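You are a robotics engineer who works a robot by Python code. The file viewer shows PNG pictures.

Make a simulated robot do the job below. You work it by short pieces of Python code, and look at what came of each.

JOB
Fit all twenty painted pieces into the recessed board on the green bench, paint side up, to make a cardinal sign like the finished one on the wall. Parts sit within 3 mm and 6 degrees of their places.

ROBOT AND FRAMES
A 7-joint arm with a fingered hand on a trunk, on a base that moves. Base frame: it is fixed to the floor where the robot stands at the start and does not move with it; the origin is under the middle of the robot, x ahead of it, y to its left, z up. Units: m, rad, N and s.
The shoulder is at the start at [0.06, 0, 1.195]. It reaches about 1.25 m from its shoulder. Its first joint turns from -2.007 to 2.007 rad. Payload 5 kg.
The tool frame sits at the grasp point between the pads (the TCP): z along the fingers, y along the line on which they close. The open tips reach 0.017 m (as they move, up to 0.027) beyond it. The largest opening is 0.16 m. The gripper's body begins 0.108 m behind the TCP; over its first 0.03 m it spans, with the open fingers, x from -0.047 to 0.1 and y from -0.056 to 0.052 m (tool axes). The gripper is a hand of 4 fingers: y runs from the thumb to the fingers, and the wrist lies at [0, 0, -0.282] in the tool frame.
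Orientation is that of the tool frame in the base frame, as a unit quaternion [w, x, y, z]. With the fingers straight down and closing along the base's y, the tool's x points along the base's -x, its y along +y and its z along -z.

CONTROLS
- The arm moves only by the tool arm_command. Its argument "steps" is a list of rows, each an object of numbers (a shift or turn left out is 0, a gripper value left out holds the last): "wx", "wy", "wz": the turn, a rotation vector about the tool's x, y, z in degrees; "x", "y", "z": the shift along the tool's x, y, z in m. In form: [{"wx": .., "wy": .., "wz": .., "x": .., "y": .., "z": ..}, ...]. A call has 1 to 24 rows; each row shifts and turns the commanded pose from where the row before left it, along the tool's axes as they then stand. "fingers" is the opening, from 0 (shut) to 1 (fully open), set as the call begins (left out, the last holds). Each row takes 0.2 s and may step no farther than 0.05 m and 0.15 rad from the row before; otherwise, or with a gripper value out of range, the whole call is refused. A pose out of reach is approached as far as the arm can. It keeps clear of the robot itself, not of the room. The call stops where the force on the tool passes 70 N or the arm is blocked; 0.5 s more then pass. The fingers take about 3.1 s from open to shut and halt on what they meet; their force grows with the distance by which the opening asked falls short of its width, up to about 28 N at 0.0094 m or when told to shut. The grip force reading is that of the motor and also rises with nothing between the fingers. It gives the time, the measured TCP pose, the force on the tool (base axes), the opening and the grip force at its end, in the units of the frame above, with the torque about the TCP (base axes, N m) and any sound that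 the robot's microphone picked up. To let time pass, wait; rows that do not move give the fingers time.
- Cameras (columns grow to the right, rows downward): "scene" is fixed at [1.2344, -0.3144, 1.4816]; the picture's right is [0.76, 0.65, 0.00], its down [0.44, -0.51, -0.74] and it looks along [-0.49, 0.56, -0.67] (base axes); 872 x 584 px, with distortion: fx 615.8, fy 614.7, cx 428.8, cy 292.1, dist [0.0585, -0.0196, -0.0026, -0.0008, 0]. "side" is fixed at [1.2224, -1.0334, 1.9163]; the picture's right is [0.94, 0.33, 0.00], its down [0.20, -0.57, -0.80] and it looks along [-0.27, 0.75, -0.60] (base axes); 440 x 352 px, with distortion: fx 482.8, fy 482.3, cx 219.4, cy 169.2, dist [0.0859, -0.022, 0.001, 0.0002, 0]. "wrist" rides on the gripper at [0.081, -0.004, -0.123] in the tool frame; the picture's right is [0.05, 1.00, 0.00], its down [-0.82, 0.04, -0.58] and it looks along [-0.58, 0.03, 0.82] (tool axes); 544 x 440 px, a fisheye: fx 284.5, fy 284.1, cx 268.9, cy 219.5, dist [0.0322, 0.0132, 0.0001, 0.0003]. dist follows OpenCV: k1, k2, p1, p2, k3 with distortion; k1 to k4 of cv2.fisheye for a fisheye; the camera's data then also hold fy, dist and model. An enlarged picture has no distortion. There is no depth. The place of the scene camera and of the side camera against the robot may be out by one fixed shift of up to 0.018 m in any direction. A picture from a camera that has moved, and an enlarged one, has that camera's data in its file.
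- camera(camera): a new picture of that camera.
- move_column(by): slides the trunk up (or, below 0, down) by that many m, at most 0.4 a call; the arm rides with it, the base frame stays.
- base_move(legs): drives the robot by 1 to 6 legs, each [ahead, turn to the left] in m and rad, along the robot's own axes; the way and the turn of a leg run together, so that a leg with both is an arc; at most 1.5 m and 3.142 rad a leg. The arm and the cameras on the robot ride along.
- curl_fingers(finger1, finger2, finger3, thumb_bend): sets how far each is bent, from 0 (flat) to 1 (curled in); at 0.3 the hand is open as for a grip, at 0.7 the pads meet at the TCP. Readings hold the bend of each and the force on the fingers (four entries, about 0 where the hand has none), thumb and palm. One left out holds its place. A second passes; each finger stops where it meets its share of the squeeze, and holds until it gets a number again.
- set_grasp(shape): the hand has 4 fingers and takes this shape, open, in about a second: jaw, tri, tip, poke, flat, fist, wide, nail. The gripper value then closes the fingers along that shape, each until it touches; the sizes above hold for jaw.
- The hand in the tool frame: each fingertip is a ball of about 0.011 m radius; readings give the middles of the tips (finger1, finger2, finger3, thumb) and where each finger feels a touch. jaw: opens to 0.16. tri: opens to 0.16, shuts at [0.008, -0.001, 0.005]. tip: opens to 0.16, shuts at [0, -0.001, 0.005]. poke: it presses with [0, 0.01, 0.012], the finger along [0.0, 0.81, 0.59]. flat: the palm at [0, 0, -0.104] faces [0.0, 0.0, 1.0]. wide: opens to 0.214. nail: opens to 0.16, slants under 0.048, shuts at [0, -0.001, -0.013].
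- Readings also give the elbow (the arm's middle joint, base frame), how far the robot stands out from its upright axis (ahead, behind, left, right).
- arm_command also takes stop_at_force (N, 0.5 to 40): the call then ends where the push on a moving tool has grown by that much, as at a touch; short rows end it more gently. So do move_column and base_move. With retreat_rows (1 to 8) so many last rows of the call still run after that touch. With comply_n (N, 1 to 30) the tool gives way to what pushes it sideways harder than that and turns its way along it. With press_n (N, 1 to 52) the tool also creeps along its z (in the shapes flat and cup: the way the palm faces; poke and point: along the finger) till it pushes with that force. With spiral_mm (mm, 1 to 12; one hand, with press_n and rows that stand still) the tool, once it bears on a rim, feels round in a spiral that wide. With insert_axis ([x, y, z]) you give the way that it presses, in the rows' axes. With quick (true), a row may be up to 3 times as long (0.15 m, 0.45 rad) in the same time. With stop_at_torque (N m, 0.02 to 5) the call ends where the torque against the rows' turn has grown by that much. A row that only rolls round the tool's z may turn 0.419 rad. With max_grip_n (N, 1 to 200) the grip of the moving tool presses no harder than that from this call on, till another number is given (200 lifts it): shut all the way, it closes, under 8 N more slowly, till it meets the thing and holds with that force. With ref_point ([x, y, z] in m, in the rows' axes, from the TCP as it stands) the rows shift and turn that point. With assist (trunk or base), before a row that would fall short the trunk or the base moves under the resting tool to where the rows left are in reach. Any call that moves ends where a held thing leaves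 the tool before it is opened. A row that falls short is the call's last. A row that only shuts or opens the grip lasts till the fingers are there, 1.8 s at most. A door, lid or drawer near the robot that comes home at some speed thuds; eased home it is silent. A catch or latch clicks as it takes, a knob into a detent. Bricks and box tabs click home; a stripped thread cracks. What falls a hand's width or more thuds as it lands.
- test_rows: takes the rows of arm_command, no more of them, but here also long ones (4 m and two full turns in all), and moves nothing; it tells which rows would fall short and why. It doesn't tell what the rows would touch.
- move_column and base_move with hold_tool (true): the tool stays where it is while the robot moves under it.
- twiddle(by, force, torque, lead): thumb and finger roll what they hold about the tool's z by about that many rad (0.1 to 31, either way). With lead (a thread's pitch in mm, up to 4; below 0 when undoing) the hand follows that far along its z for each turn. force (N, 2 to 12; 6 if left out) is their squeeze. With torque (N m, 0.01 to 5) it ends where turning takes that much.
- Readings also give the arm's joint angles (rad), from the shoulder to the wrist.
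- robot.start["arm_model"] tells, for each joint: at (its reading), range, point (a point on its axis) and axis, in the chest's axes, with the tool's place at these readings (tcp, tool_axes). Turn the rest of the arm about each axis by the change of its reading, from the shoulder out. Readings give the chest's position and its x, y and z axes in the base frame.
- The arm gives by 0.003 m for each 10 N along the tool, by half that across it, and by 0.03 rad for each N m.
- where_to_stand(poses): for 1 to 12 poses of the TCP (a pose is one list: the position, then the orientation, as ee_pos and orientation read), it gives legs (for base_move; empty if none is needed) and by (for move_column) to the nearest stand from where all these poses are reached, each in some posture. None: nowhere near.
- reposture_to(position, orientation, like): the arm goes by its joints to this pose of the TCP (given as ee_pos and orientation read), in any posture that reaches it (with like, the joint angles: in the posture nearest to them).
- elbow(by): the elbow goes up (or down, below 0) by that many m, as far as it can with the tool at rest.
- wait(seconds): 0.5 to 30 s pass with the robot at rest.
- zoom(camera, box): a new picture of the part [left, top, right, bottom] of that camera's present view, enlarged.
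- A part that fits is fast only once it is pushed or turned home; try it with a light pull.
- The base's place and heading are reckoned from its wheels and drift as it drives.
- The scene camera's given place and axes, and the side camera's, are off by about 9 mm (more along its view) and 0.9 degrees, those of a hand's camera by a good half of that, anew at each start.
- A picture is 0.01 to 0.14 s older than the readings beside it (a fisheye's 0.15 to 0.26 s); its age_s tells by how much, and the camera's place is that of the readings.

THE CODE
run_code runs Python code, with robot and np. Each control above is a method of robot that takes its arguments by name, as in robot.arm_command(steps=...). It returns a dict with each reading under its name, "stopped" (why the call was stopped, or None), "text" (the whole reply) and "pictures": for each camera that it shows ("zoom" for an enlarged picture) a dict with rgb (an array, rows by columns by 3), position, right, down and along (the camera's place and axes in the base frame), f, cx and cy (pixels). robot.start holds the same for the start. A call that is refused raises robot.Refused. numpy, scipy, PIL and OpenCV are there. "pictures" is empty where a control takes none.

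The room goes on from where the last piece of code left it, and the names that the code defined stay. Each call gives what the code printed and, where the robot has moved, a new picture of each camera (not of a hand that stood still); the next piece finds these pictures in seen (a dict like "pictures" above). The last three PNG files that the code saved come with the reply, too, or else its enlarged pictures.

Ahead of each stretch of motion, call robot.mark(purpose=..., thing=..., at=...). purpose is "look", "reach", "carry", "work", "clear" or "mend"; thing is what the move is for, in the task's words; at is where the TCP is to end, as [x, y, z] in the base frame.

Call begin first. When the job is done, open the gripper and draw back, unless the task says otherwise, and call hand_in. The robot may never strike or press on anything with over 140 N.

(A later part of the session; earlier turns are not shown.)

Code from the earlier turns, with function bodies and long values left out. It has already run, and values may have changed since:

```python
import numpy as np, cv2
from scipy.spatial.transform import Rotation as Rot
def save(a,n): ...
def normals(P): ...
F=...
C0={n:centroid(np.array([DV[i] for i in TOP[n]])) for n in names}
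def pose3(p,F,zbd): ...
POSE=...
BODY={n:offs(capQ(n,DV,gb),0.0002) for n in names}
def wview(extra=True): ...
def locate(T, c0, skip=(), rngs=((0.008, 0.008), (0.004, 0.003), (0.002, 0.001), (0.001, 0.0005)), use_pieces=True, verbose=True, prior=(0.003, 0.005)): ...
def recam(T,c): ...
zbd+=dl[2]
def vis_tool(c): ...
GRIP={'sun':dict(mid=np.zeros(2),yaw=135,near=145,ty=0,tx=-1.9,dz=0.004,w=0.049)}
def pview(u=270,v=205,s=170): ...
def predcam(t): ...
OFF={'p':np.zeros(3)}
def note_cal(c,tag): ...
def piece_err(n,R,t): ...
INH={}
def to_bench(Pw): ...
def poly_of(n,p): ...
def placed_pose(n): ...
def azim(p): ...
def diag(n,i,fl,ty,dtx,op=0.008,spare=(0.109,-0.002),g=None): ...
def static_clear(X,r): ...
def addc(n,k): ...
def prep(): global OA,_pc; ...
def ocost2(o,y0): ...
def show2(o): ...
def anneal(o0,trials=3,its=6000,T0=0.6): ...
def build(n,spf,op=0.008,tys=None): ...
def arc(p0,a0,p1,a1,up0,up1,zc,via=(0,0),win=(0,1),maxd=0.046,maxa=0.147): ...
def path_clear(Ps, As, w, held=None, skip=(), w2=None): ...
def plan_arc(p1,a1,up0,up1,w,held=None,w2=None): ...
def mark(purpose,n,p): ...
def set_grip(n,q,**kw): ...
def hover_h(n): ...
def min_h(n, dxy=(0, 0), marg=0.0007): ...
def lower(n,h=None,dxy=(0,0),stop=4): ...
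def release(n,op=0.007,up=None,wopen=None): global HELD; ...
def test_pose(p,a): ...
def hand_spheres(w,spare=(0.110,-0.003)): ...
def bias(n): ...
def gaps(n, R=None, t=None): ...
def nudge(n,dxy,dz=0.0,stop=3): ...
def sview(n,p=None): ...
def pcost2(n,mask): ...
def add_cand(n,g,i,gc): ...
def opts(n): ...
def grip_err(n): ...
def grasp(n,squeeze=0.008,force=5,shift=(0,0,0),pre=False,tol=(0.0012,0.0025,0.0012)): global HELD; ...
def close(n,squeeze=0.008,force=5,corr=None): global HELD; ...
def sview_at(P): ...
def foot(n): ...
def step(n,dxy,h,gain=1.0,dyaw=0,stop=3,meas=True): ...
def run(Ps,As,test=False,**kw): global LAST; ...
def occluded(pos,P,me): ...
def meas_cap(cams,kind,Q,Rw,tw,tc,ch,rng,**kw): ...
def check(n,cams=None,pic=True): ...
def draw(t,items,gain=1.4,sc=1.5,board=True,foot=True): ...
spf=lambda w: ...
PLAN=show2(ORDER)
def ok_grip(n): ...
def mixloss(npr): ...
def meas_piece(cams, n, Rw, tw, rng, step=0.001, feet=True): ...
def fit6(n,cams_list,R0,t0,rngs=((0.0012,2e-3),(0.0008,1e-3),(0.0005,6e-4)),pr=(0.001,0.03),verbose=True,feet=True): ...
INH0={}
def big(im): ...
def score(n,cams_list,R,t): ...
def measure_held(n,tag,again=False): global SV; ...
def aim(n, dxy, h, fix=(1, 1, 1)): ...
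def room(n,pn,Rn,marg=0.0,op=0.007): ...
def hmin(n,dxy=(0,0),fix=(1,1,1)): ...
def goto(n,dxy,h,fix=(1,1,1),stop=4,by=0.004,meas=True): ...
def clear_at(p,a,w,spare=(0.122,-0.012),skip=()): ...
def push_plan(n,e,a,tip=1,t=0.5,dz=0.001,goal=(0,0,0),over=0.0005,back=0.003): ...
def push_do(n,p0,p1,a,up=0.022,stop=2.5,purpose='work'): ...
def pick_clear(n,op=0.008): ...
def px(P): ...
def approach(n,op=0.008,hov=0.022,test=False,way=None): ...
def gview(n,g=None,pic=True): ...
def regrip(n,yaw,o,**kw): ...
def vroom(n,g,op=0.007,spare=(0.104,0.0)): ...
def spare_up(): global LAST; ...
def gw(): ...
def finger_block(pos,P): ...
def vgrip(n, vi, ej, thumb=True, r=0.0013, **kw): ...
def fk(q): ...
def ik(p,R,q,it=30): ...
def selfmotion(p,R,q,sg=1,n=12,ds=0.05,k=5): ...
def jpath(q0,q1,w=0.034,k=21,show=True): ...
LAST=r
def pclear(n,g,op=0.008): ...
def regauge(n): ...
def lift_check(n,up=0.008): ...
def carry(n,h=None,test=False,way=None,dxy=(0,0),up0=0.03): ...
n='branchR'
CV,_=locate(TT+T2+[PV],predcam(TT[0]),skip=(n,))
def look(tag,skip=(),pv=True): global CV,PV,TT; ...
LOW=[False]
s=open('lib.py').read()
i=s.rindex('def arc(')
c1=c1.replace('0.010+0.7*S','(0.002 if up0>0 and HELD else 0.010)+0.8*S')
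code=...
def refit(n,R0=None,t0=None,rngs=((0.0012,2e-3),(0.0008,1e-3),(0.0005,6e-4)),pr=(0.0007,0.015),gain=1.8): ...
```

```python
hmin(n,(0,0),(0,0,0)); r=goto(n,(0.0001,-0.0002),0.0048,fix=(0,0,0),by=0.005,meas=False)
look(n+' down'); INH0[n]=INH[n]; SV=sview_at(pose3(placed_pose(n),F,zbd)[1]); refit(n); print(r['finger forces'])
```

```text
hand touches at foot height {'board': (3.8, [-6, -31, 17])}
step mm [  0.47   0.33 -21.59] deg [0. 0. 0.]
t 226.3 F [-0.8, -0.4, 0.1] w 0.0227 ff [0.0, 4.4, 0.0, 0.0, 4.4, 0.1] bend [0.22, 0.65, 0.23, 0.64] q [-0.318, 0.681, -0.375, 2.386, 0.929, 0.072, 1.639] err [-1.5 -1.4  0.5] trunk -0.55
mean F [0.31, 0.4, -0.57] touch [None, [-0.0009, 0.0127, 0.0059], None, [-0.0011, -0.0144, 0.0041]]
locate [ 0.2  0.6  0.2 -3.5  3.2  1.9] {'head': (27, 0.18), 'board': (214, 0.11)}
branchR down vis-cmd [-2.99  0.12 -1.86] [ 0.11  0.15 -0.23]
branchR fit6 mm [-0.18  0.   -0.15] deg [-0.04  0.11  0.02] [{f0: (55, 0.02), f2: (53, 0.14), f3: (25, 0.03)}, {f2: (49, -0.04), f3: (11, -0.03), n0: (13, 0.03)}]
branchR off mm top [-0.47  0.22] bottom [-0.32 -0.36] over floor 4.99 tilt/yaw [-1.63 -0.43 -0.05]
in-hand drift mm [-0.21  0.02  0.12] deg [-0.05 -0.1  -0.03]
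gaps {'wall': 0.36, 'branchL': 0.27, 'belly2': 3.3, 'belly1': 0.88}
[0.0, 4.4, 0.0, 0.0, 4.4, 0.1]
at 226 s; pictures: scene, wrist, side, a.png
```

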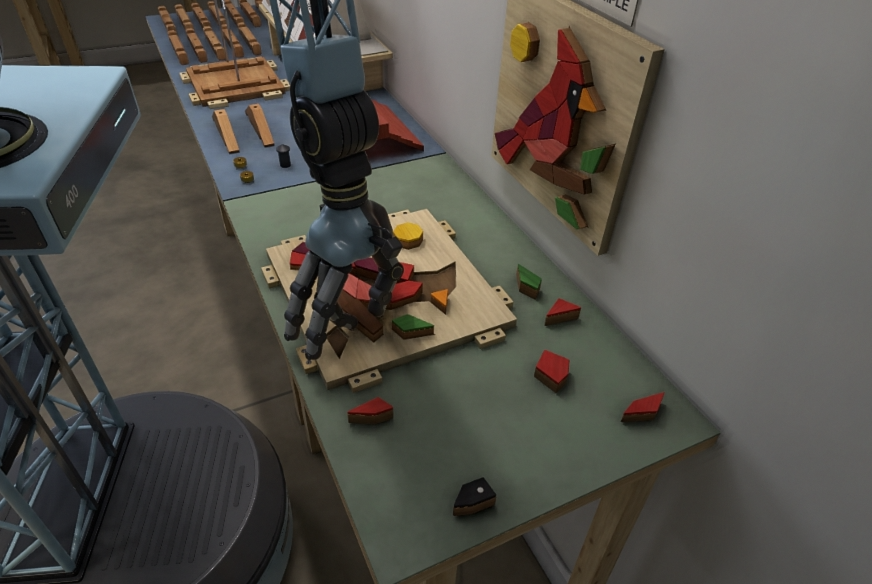

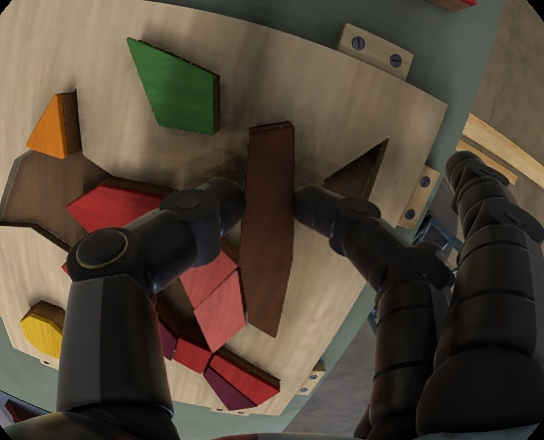

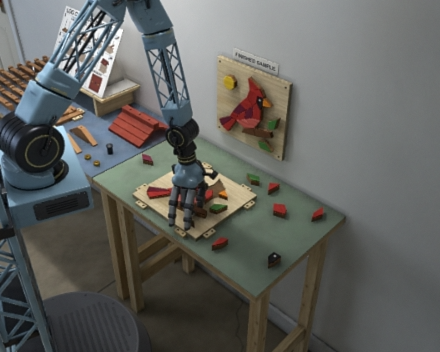

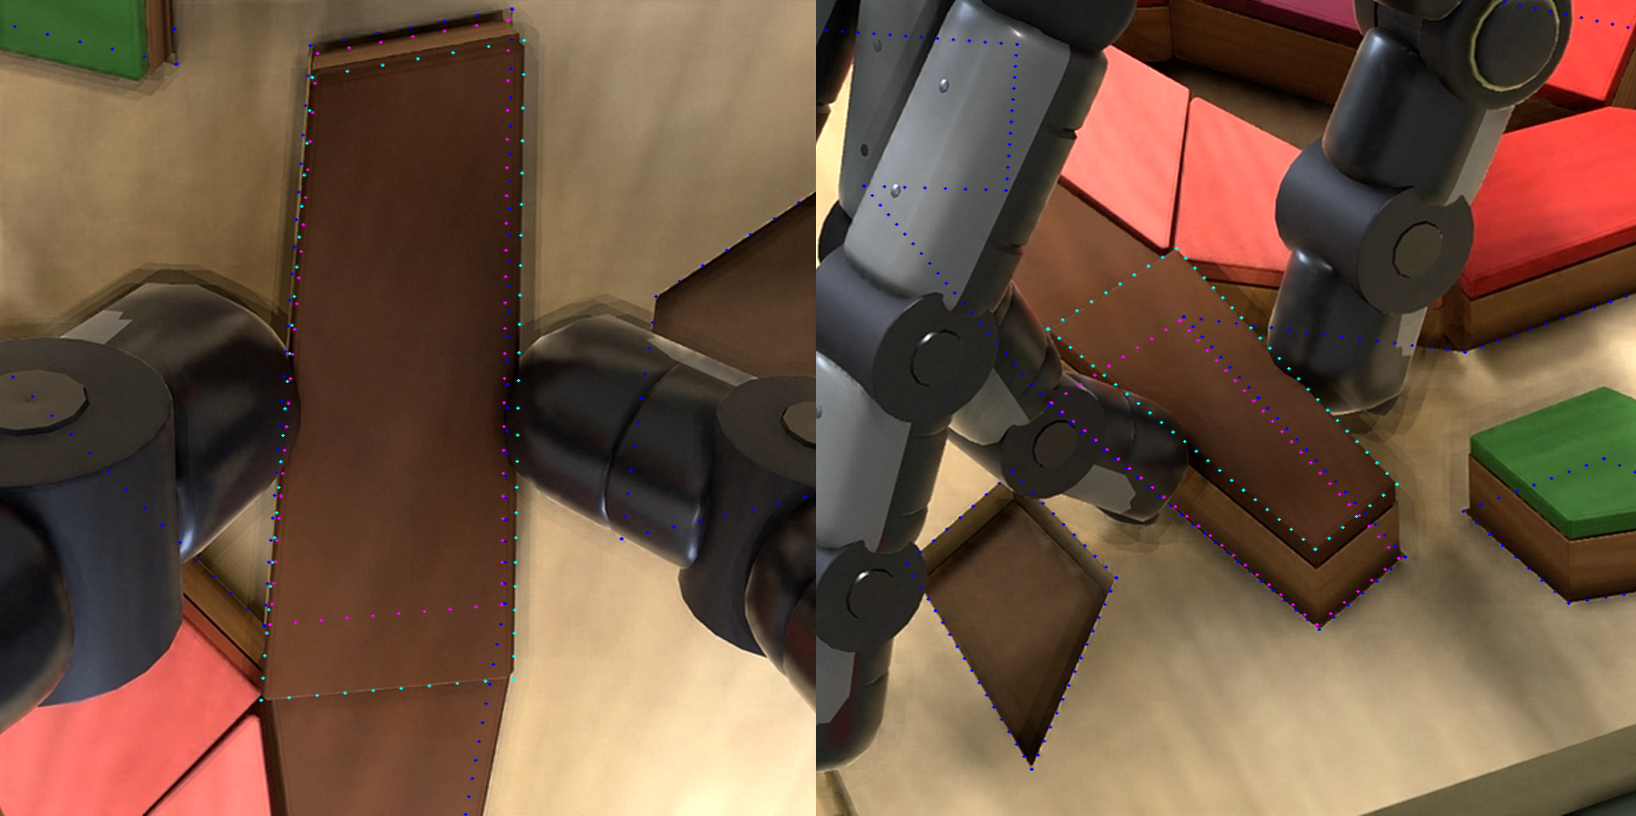

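```python
release(n,op=0.006)
n='wingP2'; set_grip(n,PLAN[n]); print((BODY[n]*1000).round(1).tolist(),np.degrees(np.arctan2(*normals(BODY[n]).T[::-1])).round(1),np.degrees(POSE[n][2]),POSE[n])
print({k:PLAN[n][k] for k in ('yaw','ty','tx','dz','ypick','yplace','w','mid')}); gview(n); pclear(n,GRIP[n]); vroom(n,GRIP[n],spare=(0.1,0.002))
```

```text
t 228.6 F [0.2, 0.8, 0.6] w 0.0309 ff [0.0, 0.1, 0.1, 0.1, 0.0, 0.1] bend [0.02, 0.62, 0.02, 0.62] q [-0.412, 0.649, -0.483, 2.395, 0.902, 0.141, 1.667] err [-0.8 -1.4 -1. ] trunk -0.55
locate [-0.2  0.   0.5 -0.9  3.6  2.2] {'head': (40, 0.14), 'board': (270, 0.09)}
branchR up vis-cmd [-3.61 -0.07 -1.15] [ 0.13  0.19 -0.08]
branchR fit6 mm [0.2  0.24 0.99] deg [-1.07  0.08 -0.04] [{f0: (69, 0.02), f2: (68, 0.2), f3: (25, 0.01)}, {f2: (67, -0.01), f3: (13, 0.0), n0: (7, 0.01)}]
branchR off mm top [0.08 0.3 ] bottom [ 0.21 -0.05] over floor 0.99 tilt/yaw [-1.   -0.36 -0.04]
branchR seated at [0.64 0.53] -0.12
[[-14.4, 7.7], [-20.0, -31.0], [14.9, -11.7], [16.7, 34.8]] [171.7 -61.1  -2.2 131.2] -64.83887149826778 [-0.29205725  0.02347705 -1.13165179  0.00572591]
{'yaw': np.float64(124.0), 'ty': 0, 'tx': np.float64(-2.4541906302372944), 'dz': np.float64(0.0016), 'ypick': np.float64(59.16112850173222), 'yplace': np.float64(124.0), 'w': np.float64(0.0325306396484375), 'mid': array([-0.00104929, -0.00202094])}
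do -3.0 {'fa': 7.9, 'm1': 10.1, 'm2': 3.9, 'com': 2.2, 'w': 33.2, 'j1': 3.0, 'j2': 1.0}
do -1.5 {'fa': 7.9, 'm1': 8.6, 'm2': 5.4, 'com': 0.7, 'w': 32.9, 'j1': 3.0, 'j2': 1.0}
do 0 {'fa': 7.9, 'm1': 7.0, 'm2': 6.9, 'com': 0.8, 'w': 32.5, 'j1': 3.0, 'j2': 1.0}
do 1.5 {'fa': 7.9, 'm1': 5.5, 'm2': 8.4, 'com': 2.3, 'w': 32.2, 'j1': 3.0, 'j2': 1.0}
do 3.0 {'fa': 7.9, 'm1': 4.0, 'm2': 9.9, 'com': 3.8, 'w': 31.9, 'j1': 3.0, 'j2': 1.0}
tool x (shift +x) points along [-0.83 -0.56]  do+ along [-0.83 -0.56]
pick 59 wall 104.3 {'static': 5.9} place {'sun': (8.9, [30, 100, 2]), 'belly1': (15.5, [-6, -36, 17]), 'back': (15.5, [-6, 27, 18])}
at 229 s; pictures: scene, wrist, side, a.png, g.png
```

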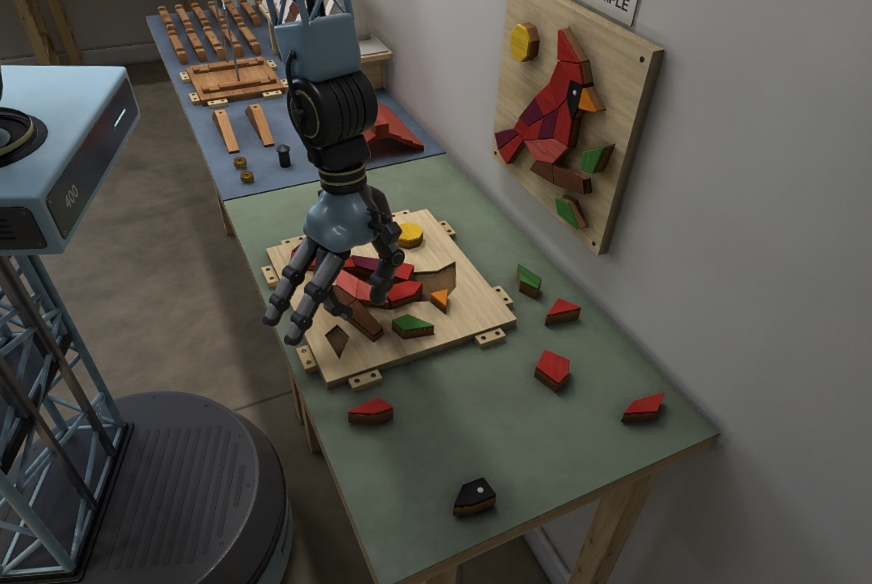

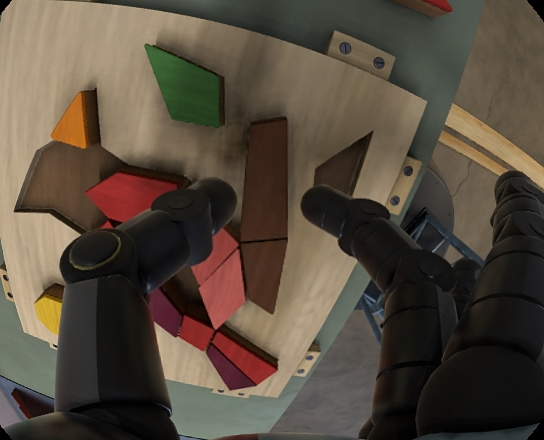

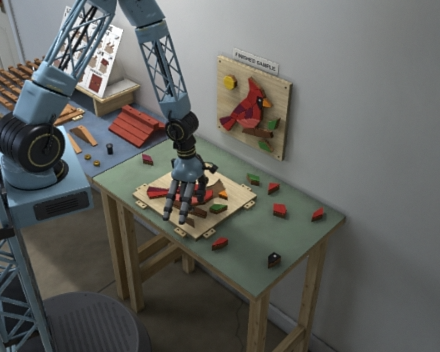

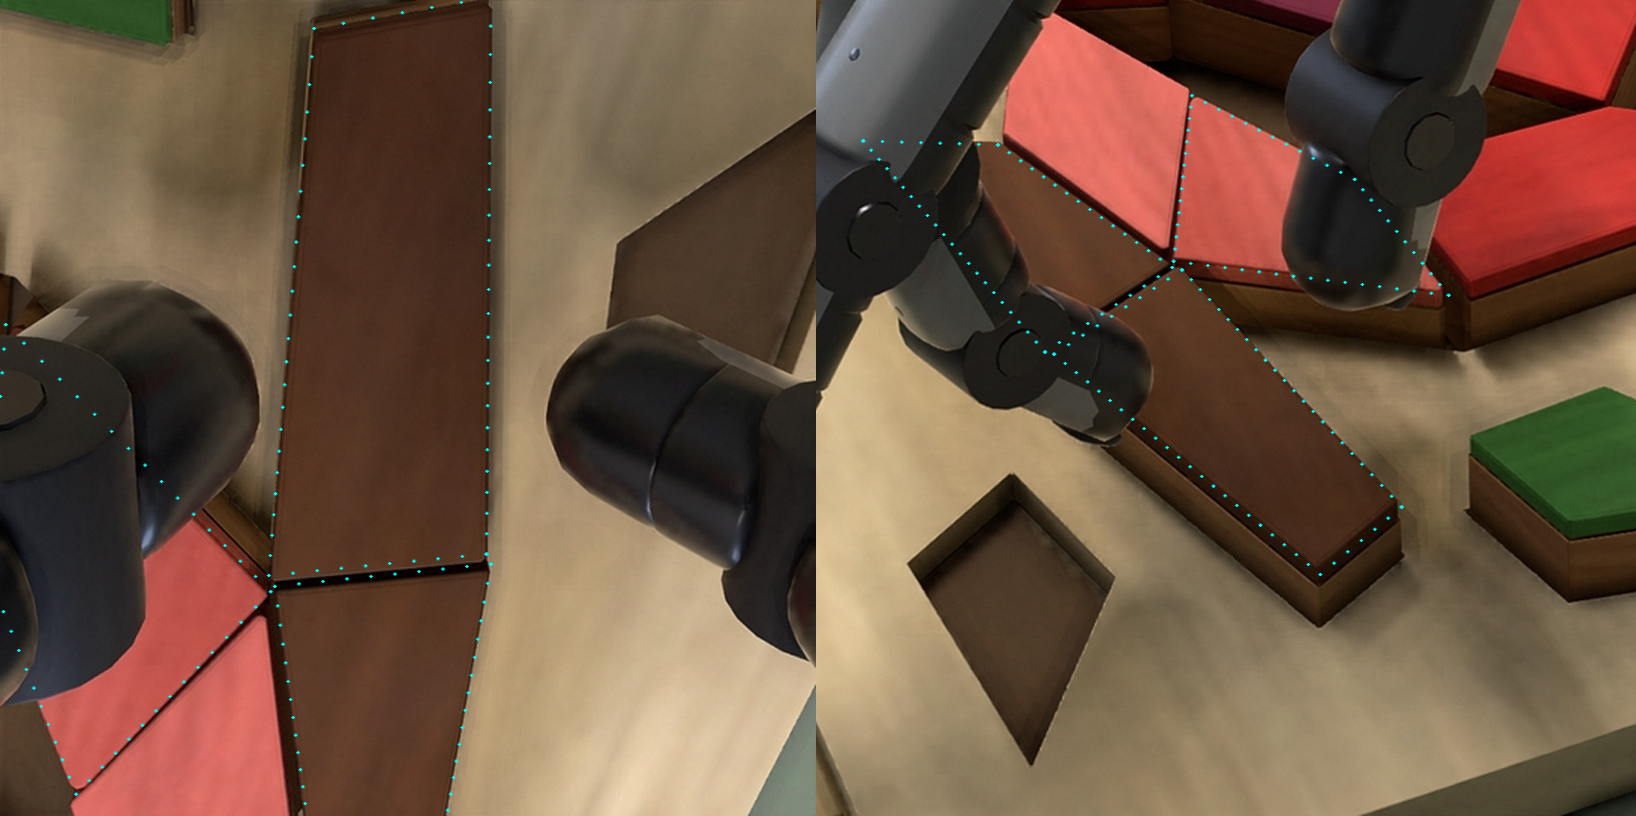

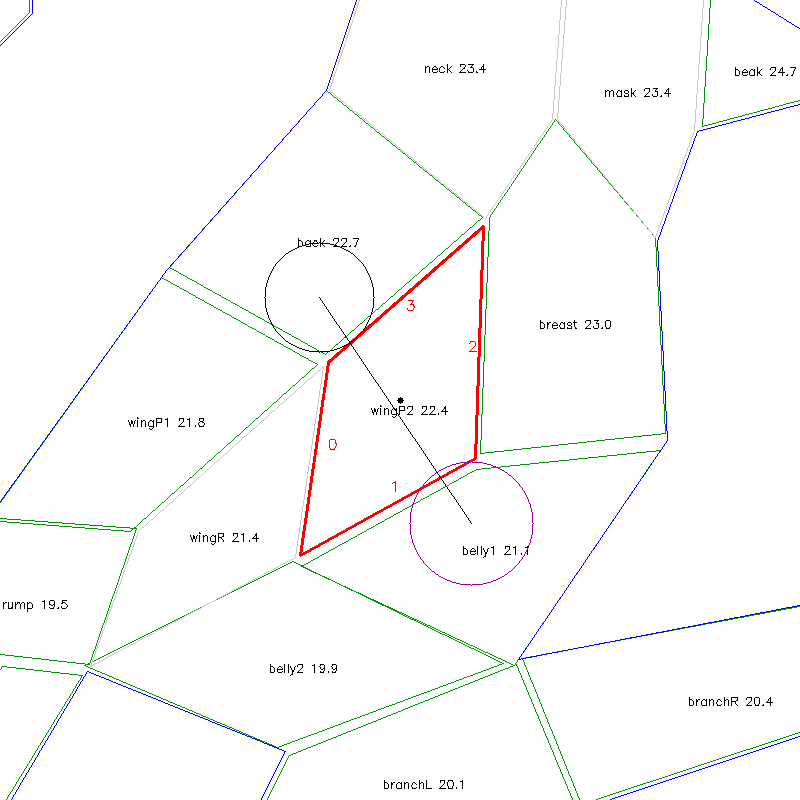

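```python
POSE['branchL'][:3]=np.r_[C0['branchL']+[-0.0003,-0.0003],0.003]
g=GRIP[n]; o0=g['mid']@np.array([-np.sin(np.radians(124)),np.cos(np.radians(124))])
GRIP[n]=regrip(n,125,o0-0.0008,dz=0.0019); pclear(n,GRIP[n]); vroom(n,GRIP[n],spare=(0.1,0.002))
OFF['p']=np.array([-0.002,0.0003,-0.0018]); LOW[0]=True
if approach(n,test=True): approach(n)
```

```text
yaw 125 o 1.2 {'fa': 6.2, 'm1': 7.4, 'm2': 5.6, 'com': 0.0, 'w': 32.7} pick 60 wall 104.1 {'static': 5.6} place {'sun': (9.0, [30, 100, 2]), 'belly1': (15.8, [-6, -37, 17]), 'back': (15.8, [-6, 27, 18])}
path rows 18 clear low 13.7 wall 121.7 ((0, 0), 0)
18 every row is in reach

path rows 18 clear low 13.7 wall 121.7 ((0, 0), 0)
t 232.6 F [0.3, -0.5, -0.1] w 0.0382 ff [0.1, 0.0, 0.1, 0.1, 0.1, 0.1] bend [0.02, 0.6, 0.02, 0.6] q [-0.768, 0.665, -0.093, 2.208, 0.105, 0.246, 0.759] err [-0.1 -0.5 -0.6] trunk -0.55
locate [ 0.9  0.5 -0.2 -4.  -0.3  0. ] {'board': (336, 0.1)}
wingP2 hover vis-cmd [-1.01  0.33 -1.76] [0.01 0.2  0.12]
wingP2 moved mm [-0.32  0.73  0.01] deg 0.02 edges [[22, 23, 27, 24]] res 0.11
at 233 s; pictures: scene, wrist, side, a.png
```

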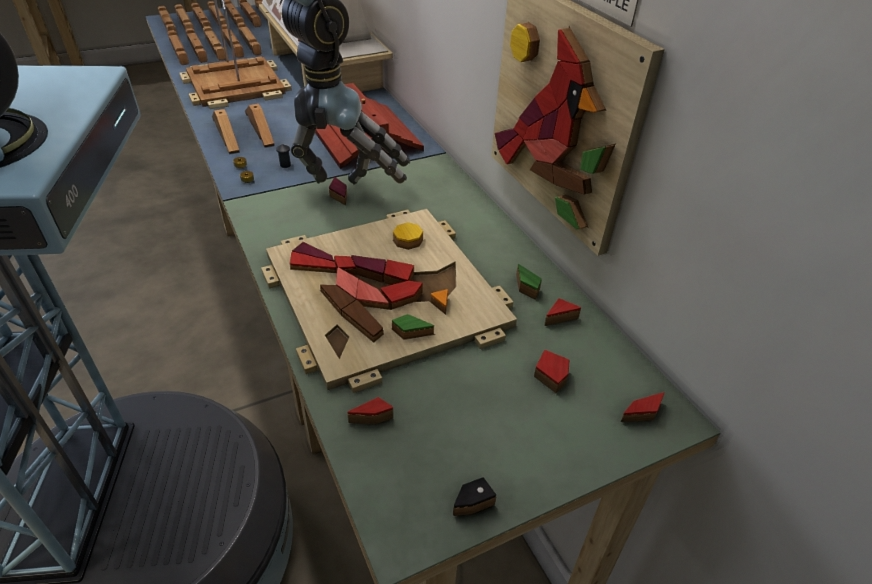

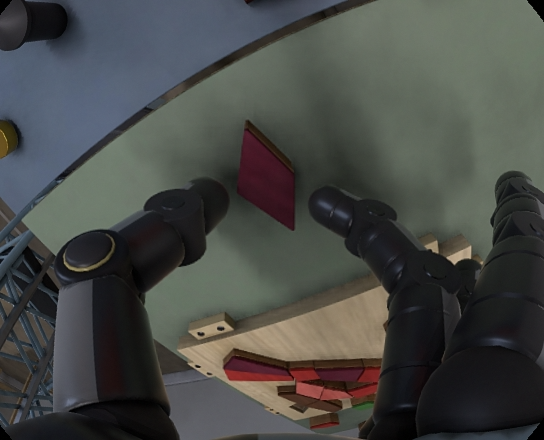

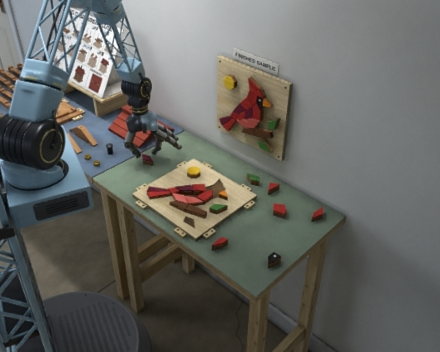

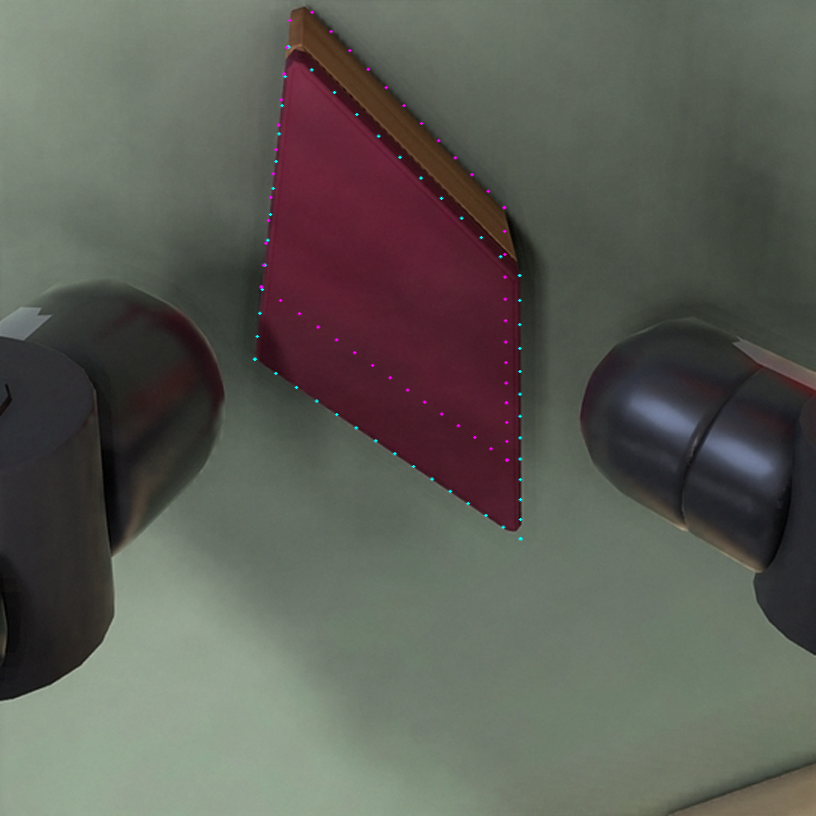

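```python
grasp(n); LOW[0]=False
if ok_grip(n):
    OFF['p']=np.array([-0.0015,0.0003,-0.0013]); d=(-0.0003,-0.0003)
    if carry(n,test=True,dxy=d): carry(n,dxy=d); hmin(n); print(bias(n))
```

```text
step mm [ -1.    0.8 -22. ]
t 234.0 F [1.0, 0.3, 0.2] w 0.0382 ff [0.0, 0.0, 0.1, 0.0, 0.0, 0.0] bend [0.02, 0.6, 0.02, 0.6] q [-0.763, 0.712, -0.084, 2.197, 0.112, 0.208, 0.757] err [-0.4  0.6 -1. ] trunk -0.55
t 235.3 F [-0.2, 0.2, 0.5] w 0.0264 ff [0.1, 5.1, 0.0, 0.0, 5.0, 0.0] bend [0.15, 0.63, 0.15, 0.63] q [-0.763, 0.712, -0.084, 2.197, 0.112, 0.208, 0.757] err [-0.5  0.7 -0.9] trunk -0.55
bend [0.15, 0.63, 0.15, 0.63] [[0.0305, 0.1102, -0.0031], [0.0008, 0.0242, 0.0072], [-0.0299, 0.11, -0.0038], [-0.0003, -0.0274, 0.0053]] [None, [-0.0011, 0.0163, 0.0056], None, [-0.0007, -0.016, 0.0047]]
locate [-0.2  1.5 -0.7 -7.   0.3 -2.5] {'board': (298, 0.1)}
wingP2 grip vis-cmd [-1.37  0.91 -2.12] [-0.13  0.32  0.25]
wingP2 moved mm [0.33 0.2  0.01] deg -0.12 edges [[22, 19, 27, 20]] res 0.25
wingP2 fit6 mm [ 0.38 -0.08 -0.08] deg [ 0.18 -0.06 -0.24] [{f2: (40, -0.0), f3: (25, -0.0), n0: (33, -0.03), b0: (33, 0.26)}]
balls in piece frame mm [[-15.9, 17.1, -3.4], [14.8, -24.5, -3.4]]
grip error mm (x side, y along pinch, z down) [ 0.86 -0.29  0.37] deg [-0.02  0.12  0.13]
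at 235 s; pictures: scene, wrist, side, a.png
```

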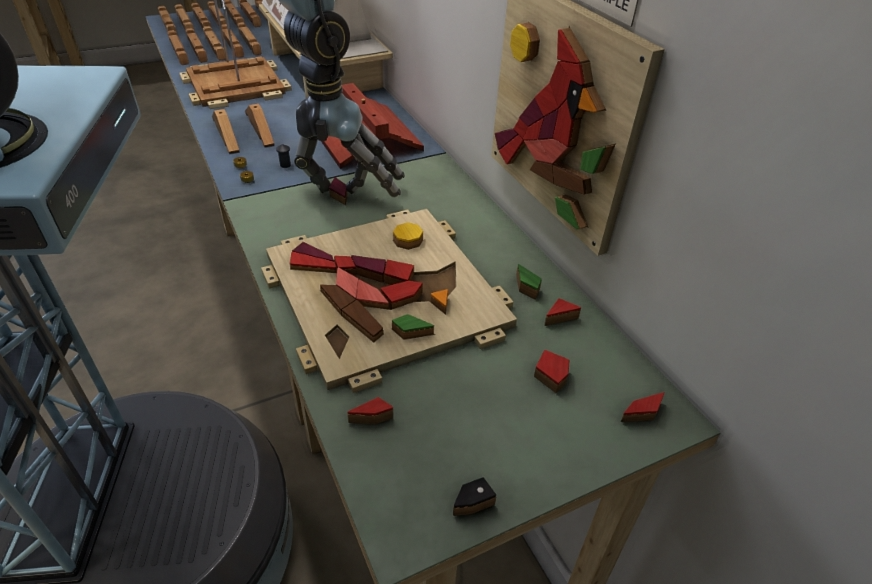

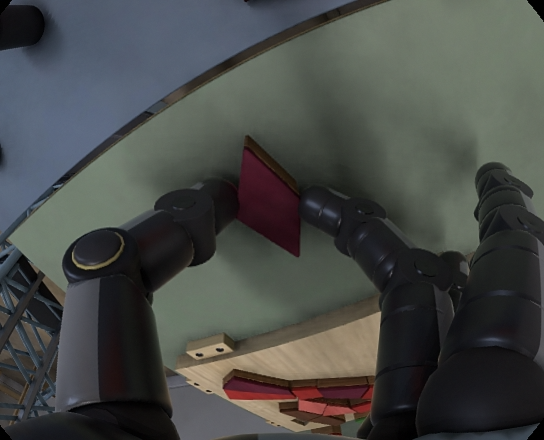

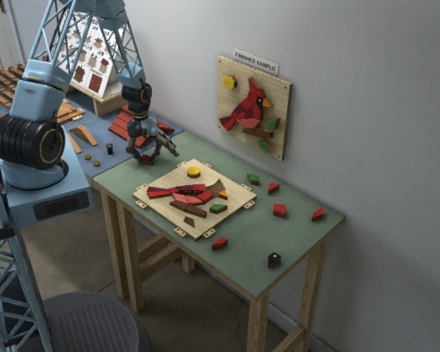

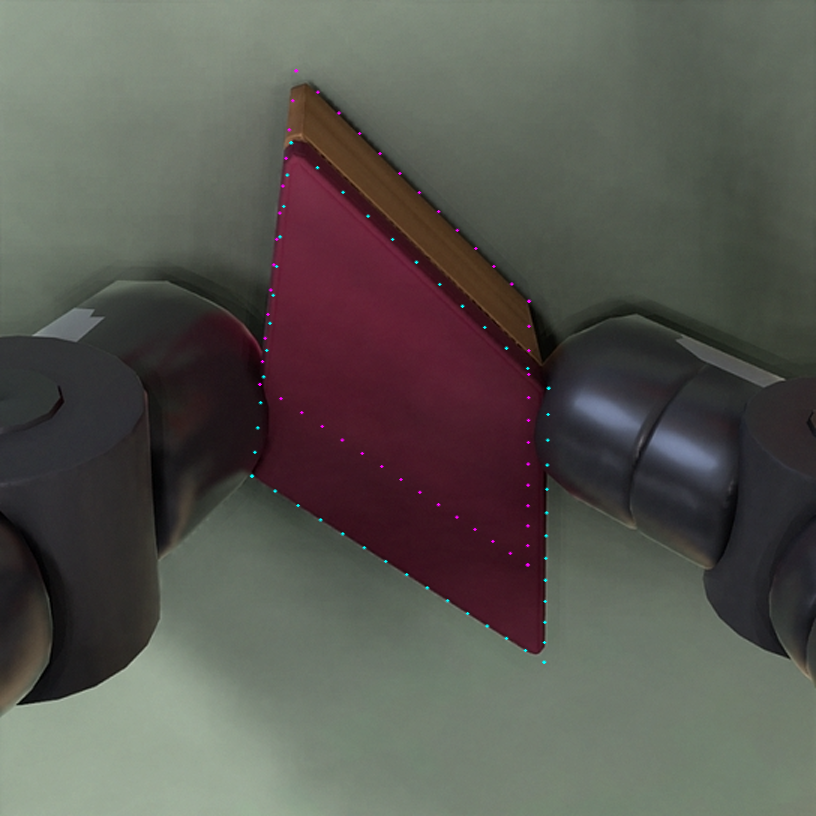

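```python
code='''
def ok_grip(n):
    f=LAST['finger forces']; return min(f[1],f[4])>2 and abs(gw()+0.004-GRIP[n]['w'])<0.003
'''
exec(code); open('lib.py','a').write(code); print(ok_grip(n),gw())
OFF['p']=np.array([-0.0015,0.0003,-0.0013]); d=(-0.0003,-0.0003)
if carry(n,test=True,dxy=d): carry(n,dxy=d); hmin(n); print(bias(n))
```

```text
True 0.0292
path rows 14 clear low 18.5 wall 121.0 ((0, 0), 0)
14 every row is in reach

path rows 14 clear low 18.5 wall 121.0 ((0, 0), 0)
t 238.8 F [0.7, 0.4, -0.3] w 0.0276 ff [0.1, 4.6, 0.0, 0.0, 4.5, 0.0] bend [0.22, 0.63, 0.22, 0.63] q [0.031, 0.602, 0.07, 2.297, -0.056, 0.218, -0.887] err [-0.2  0.6 -1.3] trunk -0.55
locate [ 0.   0.4 -0.5 -1.7 -0.8 -1. ] {'head': (32, 0.24), 'board': (269, 0.1)}
wingP2 over vis-cmd [-1.39  0.4  -1.76] [-0.06  0.02  0.1 ]
starts [(110, -4), (108, 4), (104, 0), (5, 99)]
wingP2 fit6 mm [ 0.66  0.56 -0.61] deg [-0.98  0.73 -0.57] [{f2: (38, 0.03), f3: (26, 0.05), n0: (33, -0.0), b0: (33, 0.01)}, {f0: (17, -0.04), f3: (29, -0.15), n2: (37, 0.01), b2: (39, -0.04)}]
wingP2 off mm top [1.55 1.23] bottom [1.1  0.66] over floor 27.74 tilt/yaw [-1.46  1.16  0.04]
in-hand drift mm [-2.26  0.08  0.78] deg [ 0.42  1.81 -0.04]
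gaps {'wall': 29.27, 'belly2': 3.95, 'back': 1.68, 'breast': -0.03, 'belly1': 2.13, 'wingP1': 3.44}
hand touches at foot height {'sun': (9.1, [30, 100, 2]), 'wingP1': (8.2, [0, 26, 6]), 'belly1': (15.8, [6, -35, 17]), 'back': (15.7, [6, 26, 18])}
[0.6974341  0.37997679]
at 239 s; pictures: scene, wrist, side, a.png
```

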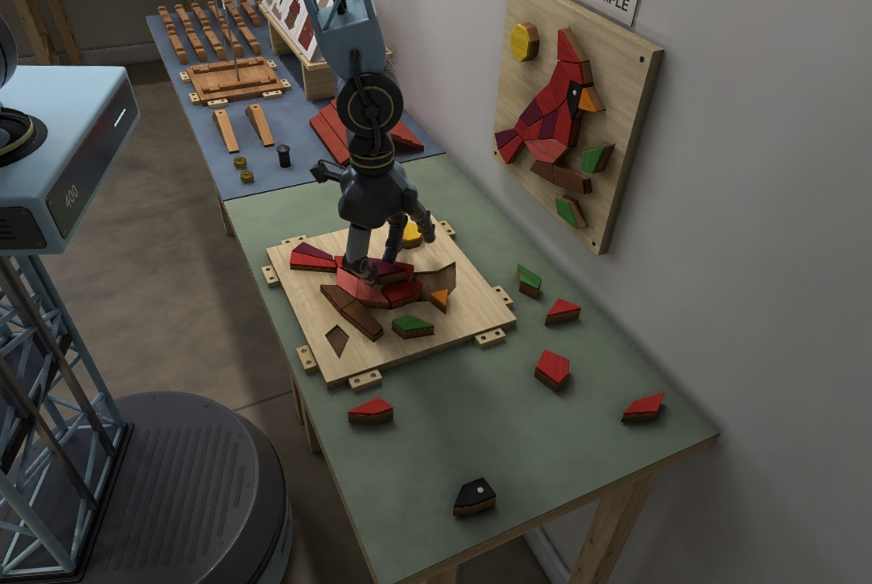

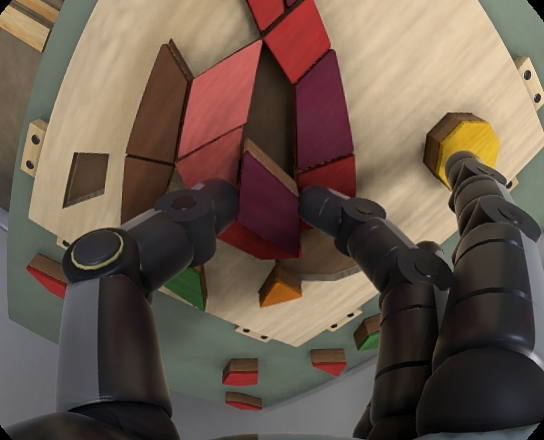

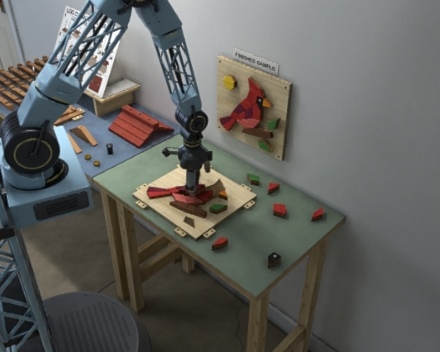

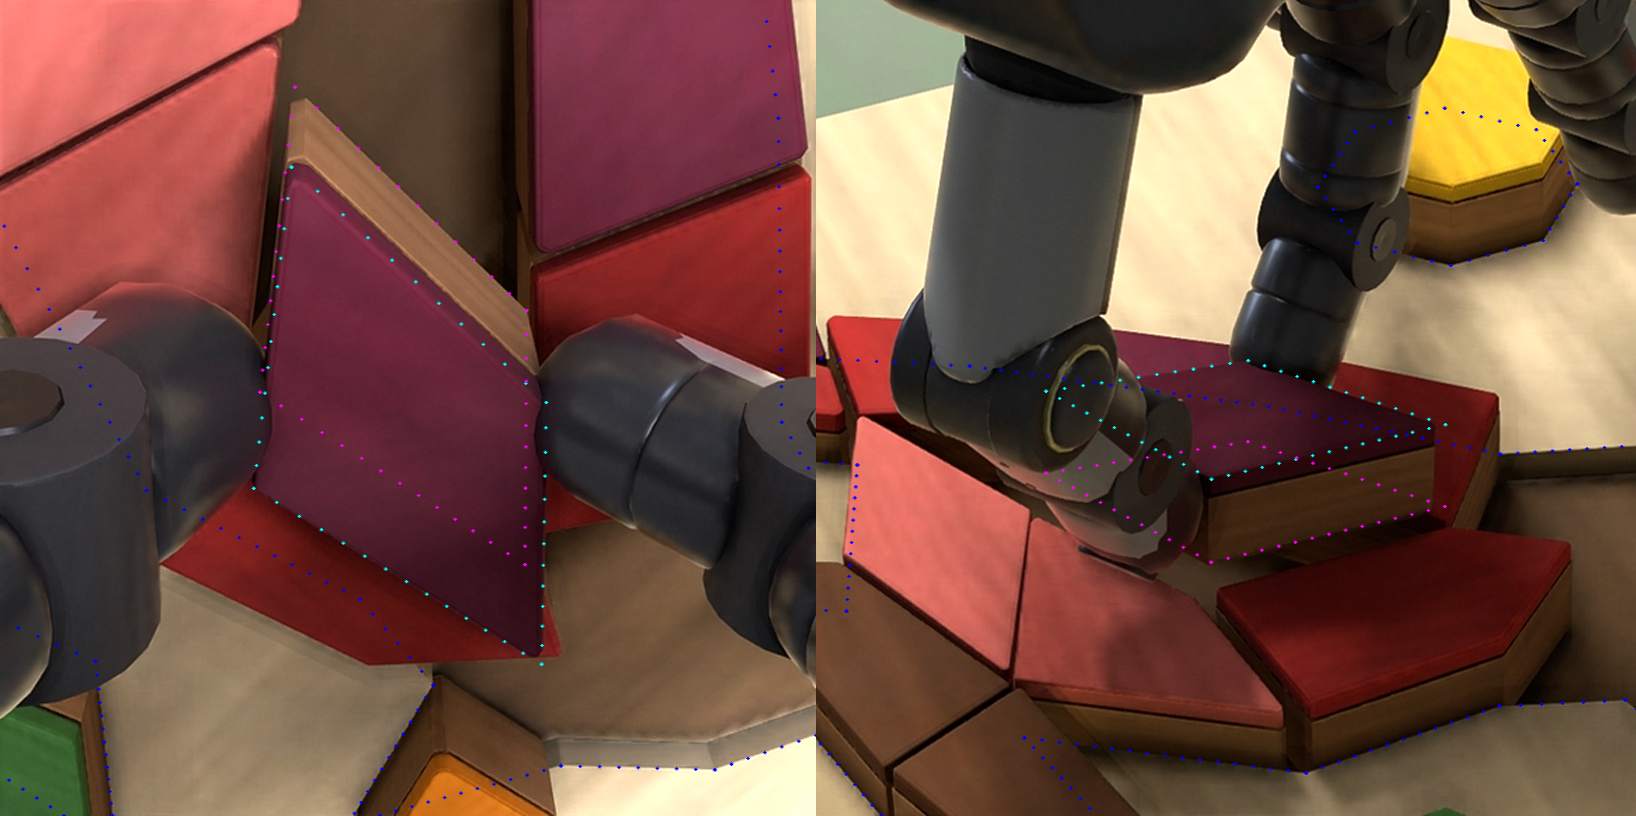

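```python
r=goto(n,(0.0004,0.0005),0.0170,fix=(0,1.2,0),by=0.004); hmin(n,(0.0008,0.0008),(0,0,0)); print(r['finger forces'])
```

```text
step mm [ -1.66  -0.04 -10.9 ] deg [0.   2.15 0.  ]
t 240.1 F [-0.3, -0.7, 0.4] w 0.0276 ff [0.1, 4.5, 0.0, 0.0, 4.4, 0.0] bend [0.22, 0.63, 0.22, 0.63] q [-0.03, 0.618, 0.021, 2.32, -0.066, 0.147, -0.857] err [0.9 1.2 0.9] trunk -0.55
mean F [-0.09, -0.24, -0.31] touch [None, [-0.0011, 0.0151, 0.0054], None, [-0.0018, -0.0167, 0.0056]]
locate [-0.6  0.5 -0.2 -0.1 -5.  -1.1] {'head': (33, 0.24), 'board': (267, 0.11)}
wingP2 down vis-cmd [-1.43  0.78 -1.54] [-0.05  0.28  0.06]
starts [(126, 0), (121, -2), (120, 2), (99, 99)]
wingP2 fit6 mm [-0.22 -0.15  0.24] deg [-0.18  0.02  0.01] [{f2: (30, -0.0), f3: (20, 0.04), n0: (33, -0.01), b0: (33, 0.0)}, {f0: (16, -0.01), f3: (24, -0.02), n2: (22, -0.03)}]
wingP2 off mm top [-0.15  0.88] bottom [0.17 0.78] over floor 17.59 tilt/yaw [-0.24 -0.83 -0.1 ]
in-hand drift mm [ 0.13  0.05 -0.35] deg [0.2  0.07 0.04]
gaps {'wall': 30.13, 'belly2': 3.6, 'back': 0.99, 'breast': 0.86, 'belly1': 2.68, 'wingP1': 2.53}
hand touches at foot height {'sun': (10.7, [30, 100, 2]), 'wingP1': (7.3, [0, 26, 6]), 'belly1': (15.9, [6, -35, 17]), 'back': (16.3, [6, 26, 18])}
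[0.1, 4.5, 0.0, 0.0, 4.4, 0.0]
at 240 s; pictures: scene, wrist, side, a.png
```

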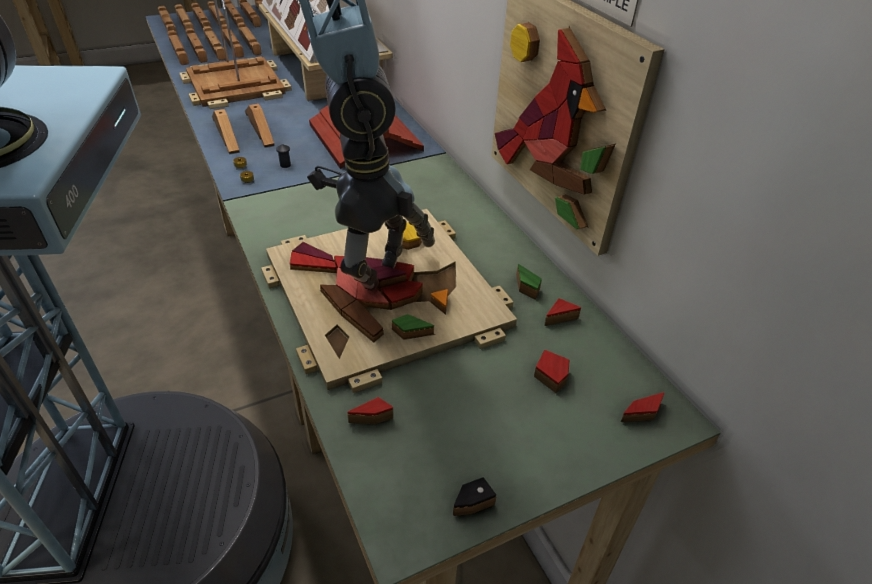

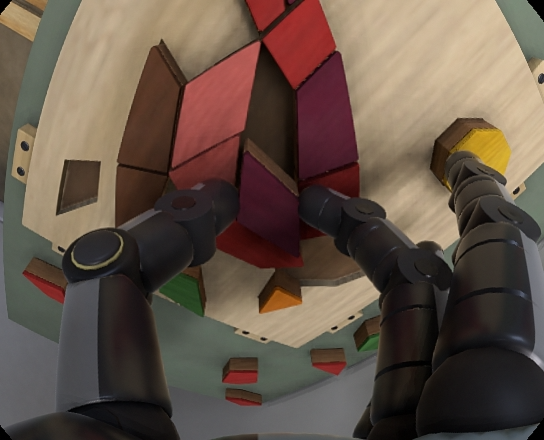

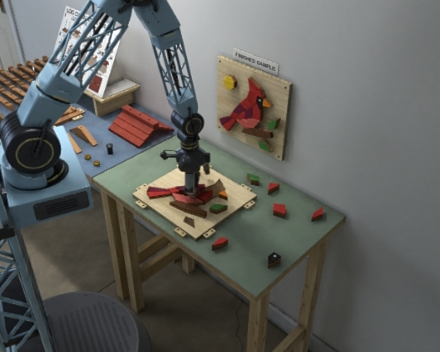

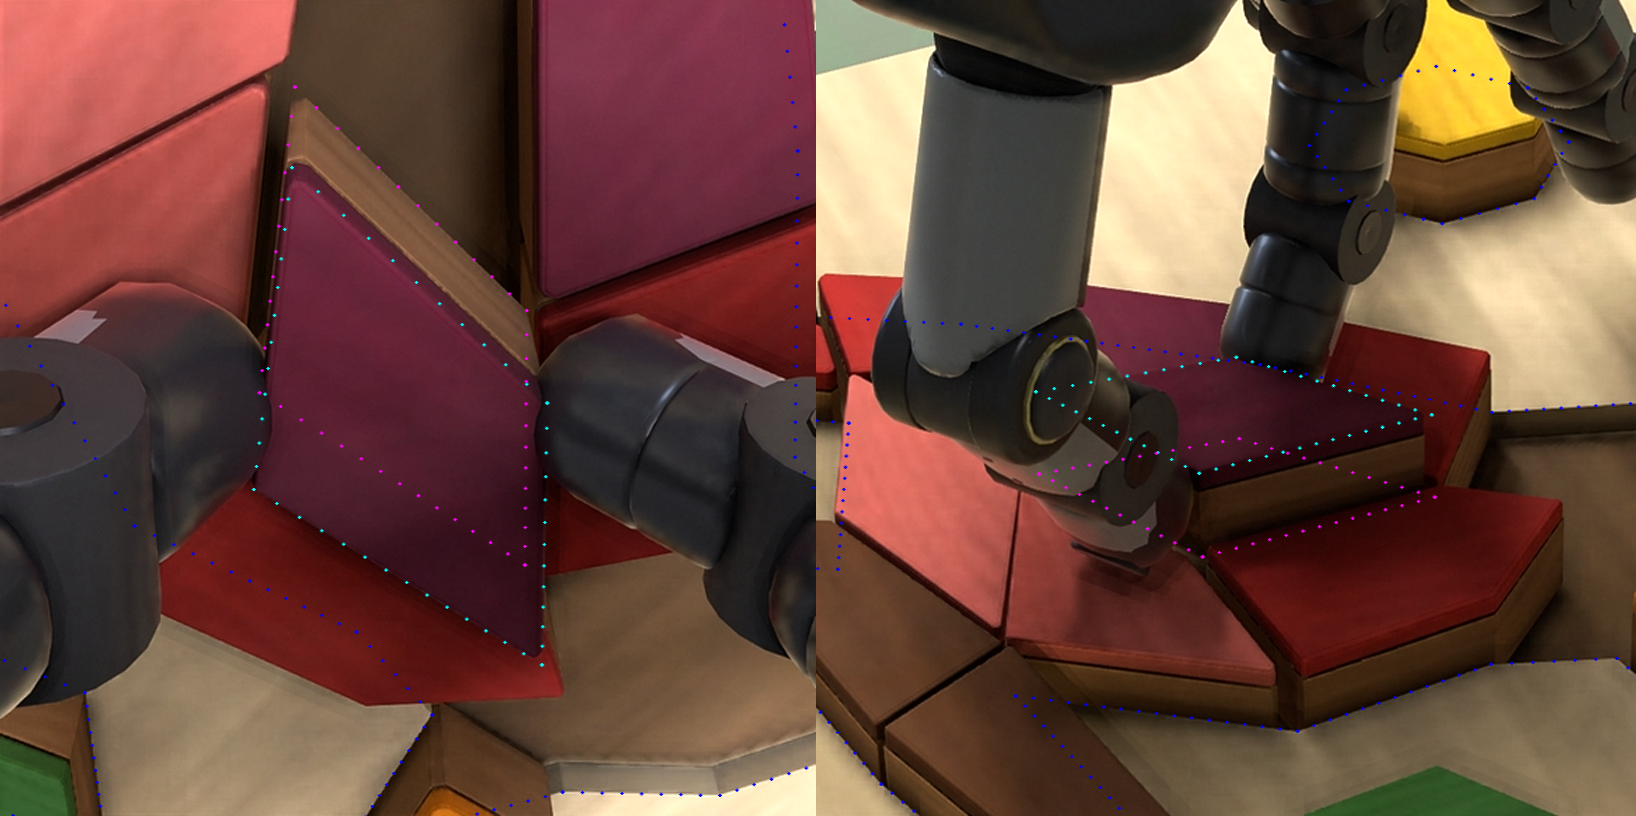

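```python
r=nudge(n,np.array([0.0014,0.0009]),dz=-0.0003,stop=4); print(r['finger forces'],r['touch'])
```

```text
nudge mm [1.23 0.12]
t 241.1 F [-0.8, 0.3, -0.9] w 0.0276 ff [0.0, 4.6, 0.0, 0.0, 4.6, 0.1] bend [0.22, 0.63, 0.22, 0.63] q [-0.026, 0.618, 0.023, 2.318, -0.066, 0.148, -0.859] err [1.8 0.6 0.1] trunk -0.55
mean F [-0.19, 0.2, -0.18]
locate [ 0.2  0.2 -0.2 -0.1 -4.6 -1. ] {'head': (35, 0.2), 'board': (262, 0.11)}
wingP2 home vis-cmd [-0.68  0.87 -1.42] [-0.05  0.26  0.06]
starts [(121, -2), (115, 0), (106, 2), (68, 99)]
wingP2 fit6 mm [-0.31 -0.19  0.4 ] deg [-0.46  0.21 -0.09] [{f2: (34, -0.03), f3: (21, 0.04), n0: (33, -0.02), b0: (33, -0.01)}, {f0: (14, 0.01), f3: (24, -0.02), n2: (27, -0.03)}]
wingP2 off mm top [1.57 1.14] bottom [1.58 0.84] over floor 17.62 tilt/yaw [-0.77 -0.02 -0.05]
in-hand drift mm [ 0.25 -0.1  -0.22] deg [-0.04  0.94  0.  ]
gaps {'wall': 28.99, 'back': 1.88, 'breast': -0.54, 'belly1': 2.05, 'wingP1': 3.92}
[0.0, 4.6, 0.0, 0.0, 4.6, 0.1] [None, [-0.0011, 0.0152, 0.0059], None, [0.0, -0.0158, 0.0044]]
at 241 s; pictures: scene, wrist, side, a.png
```

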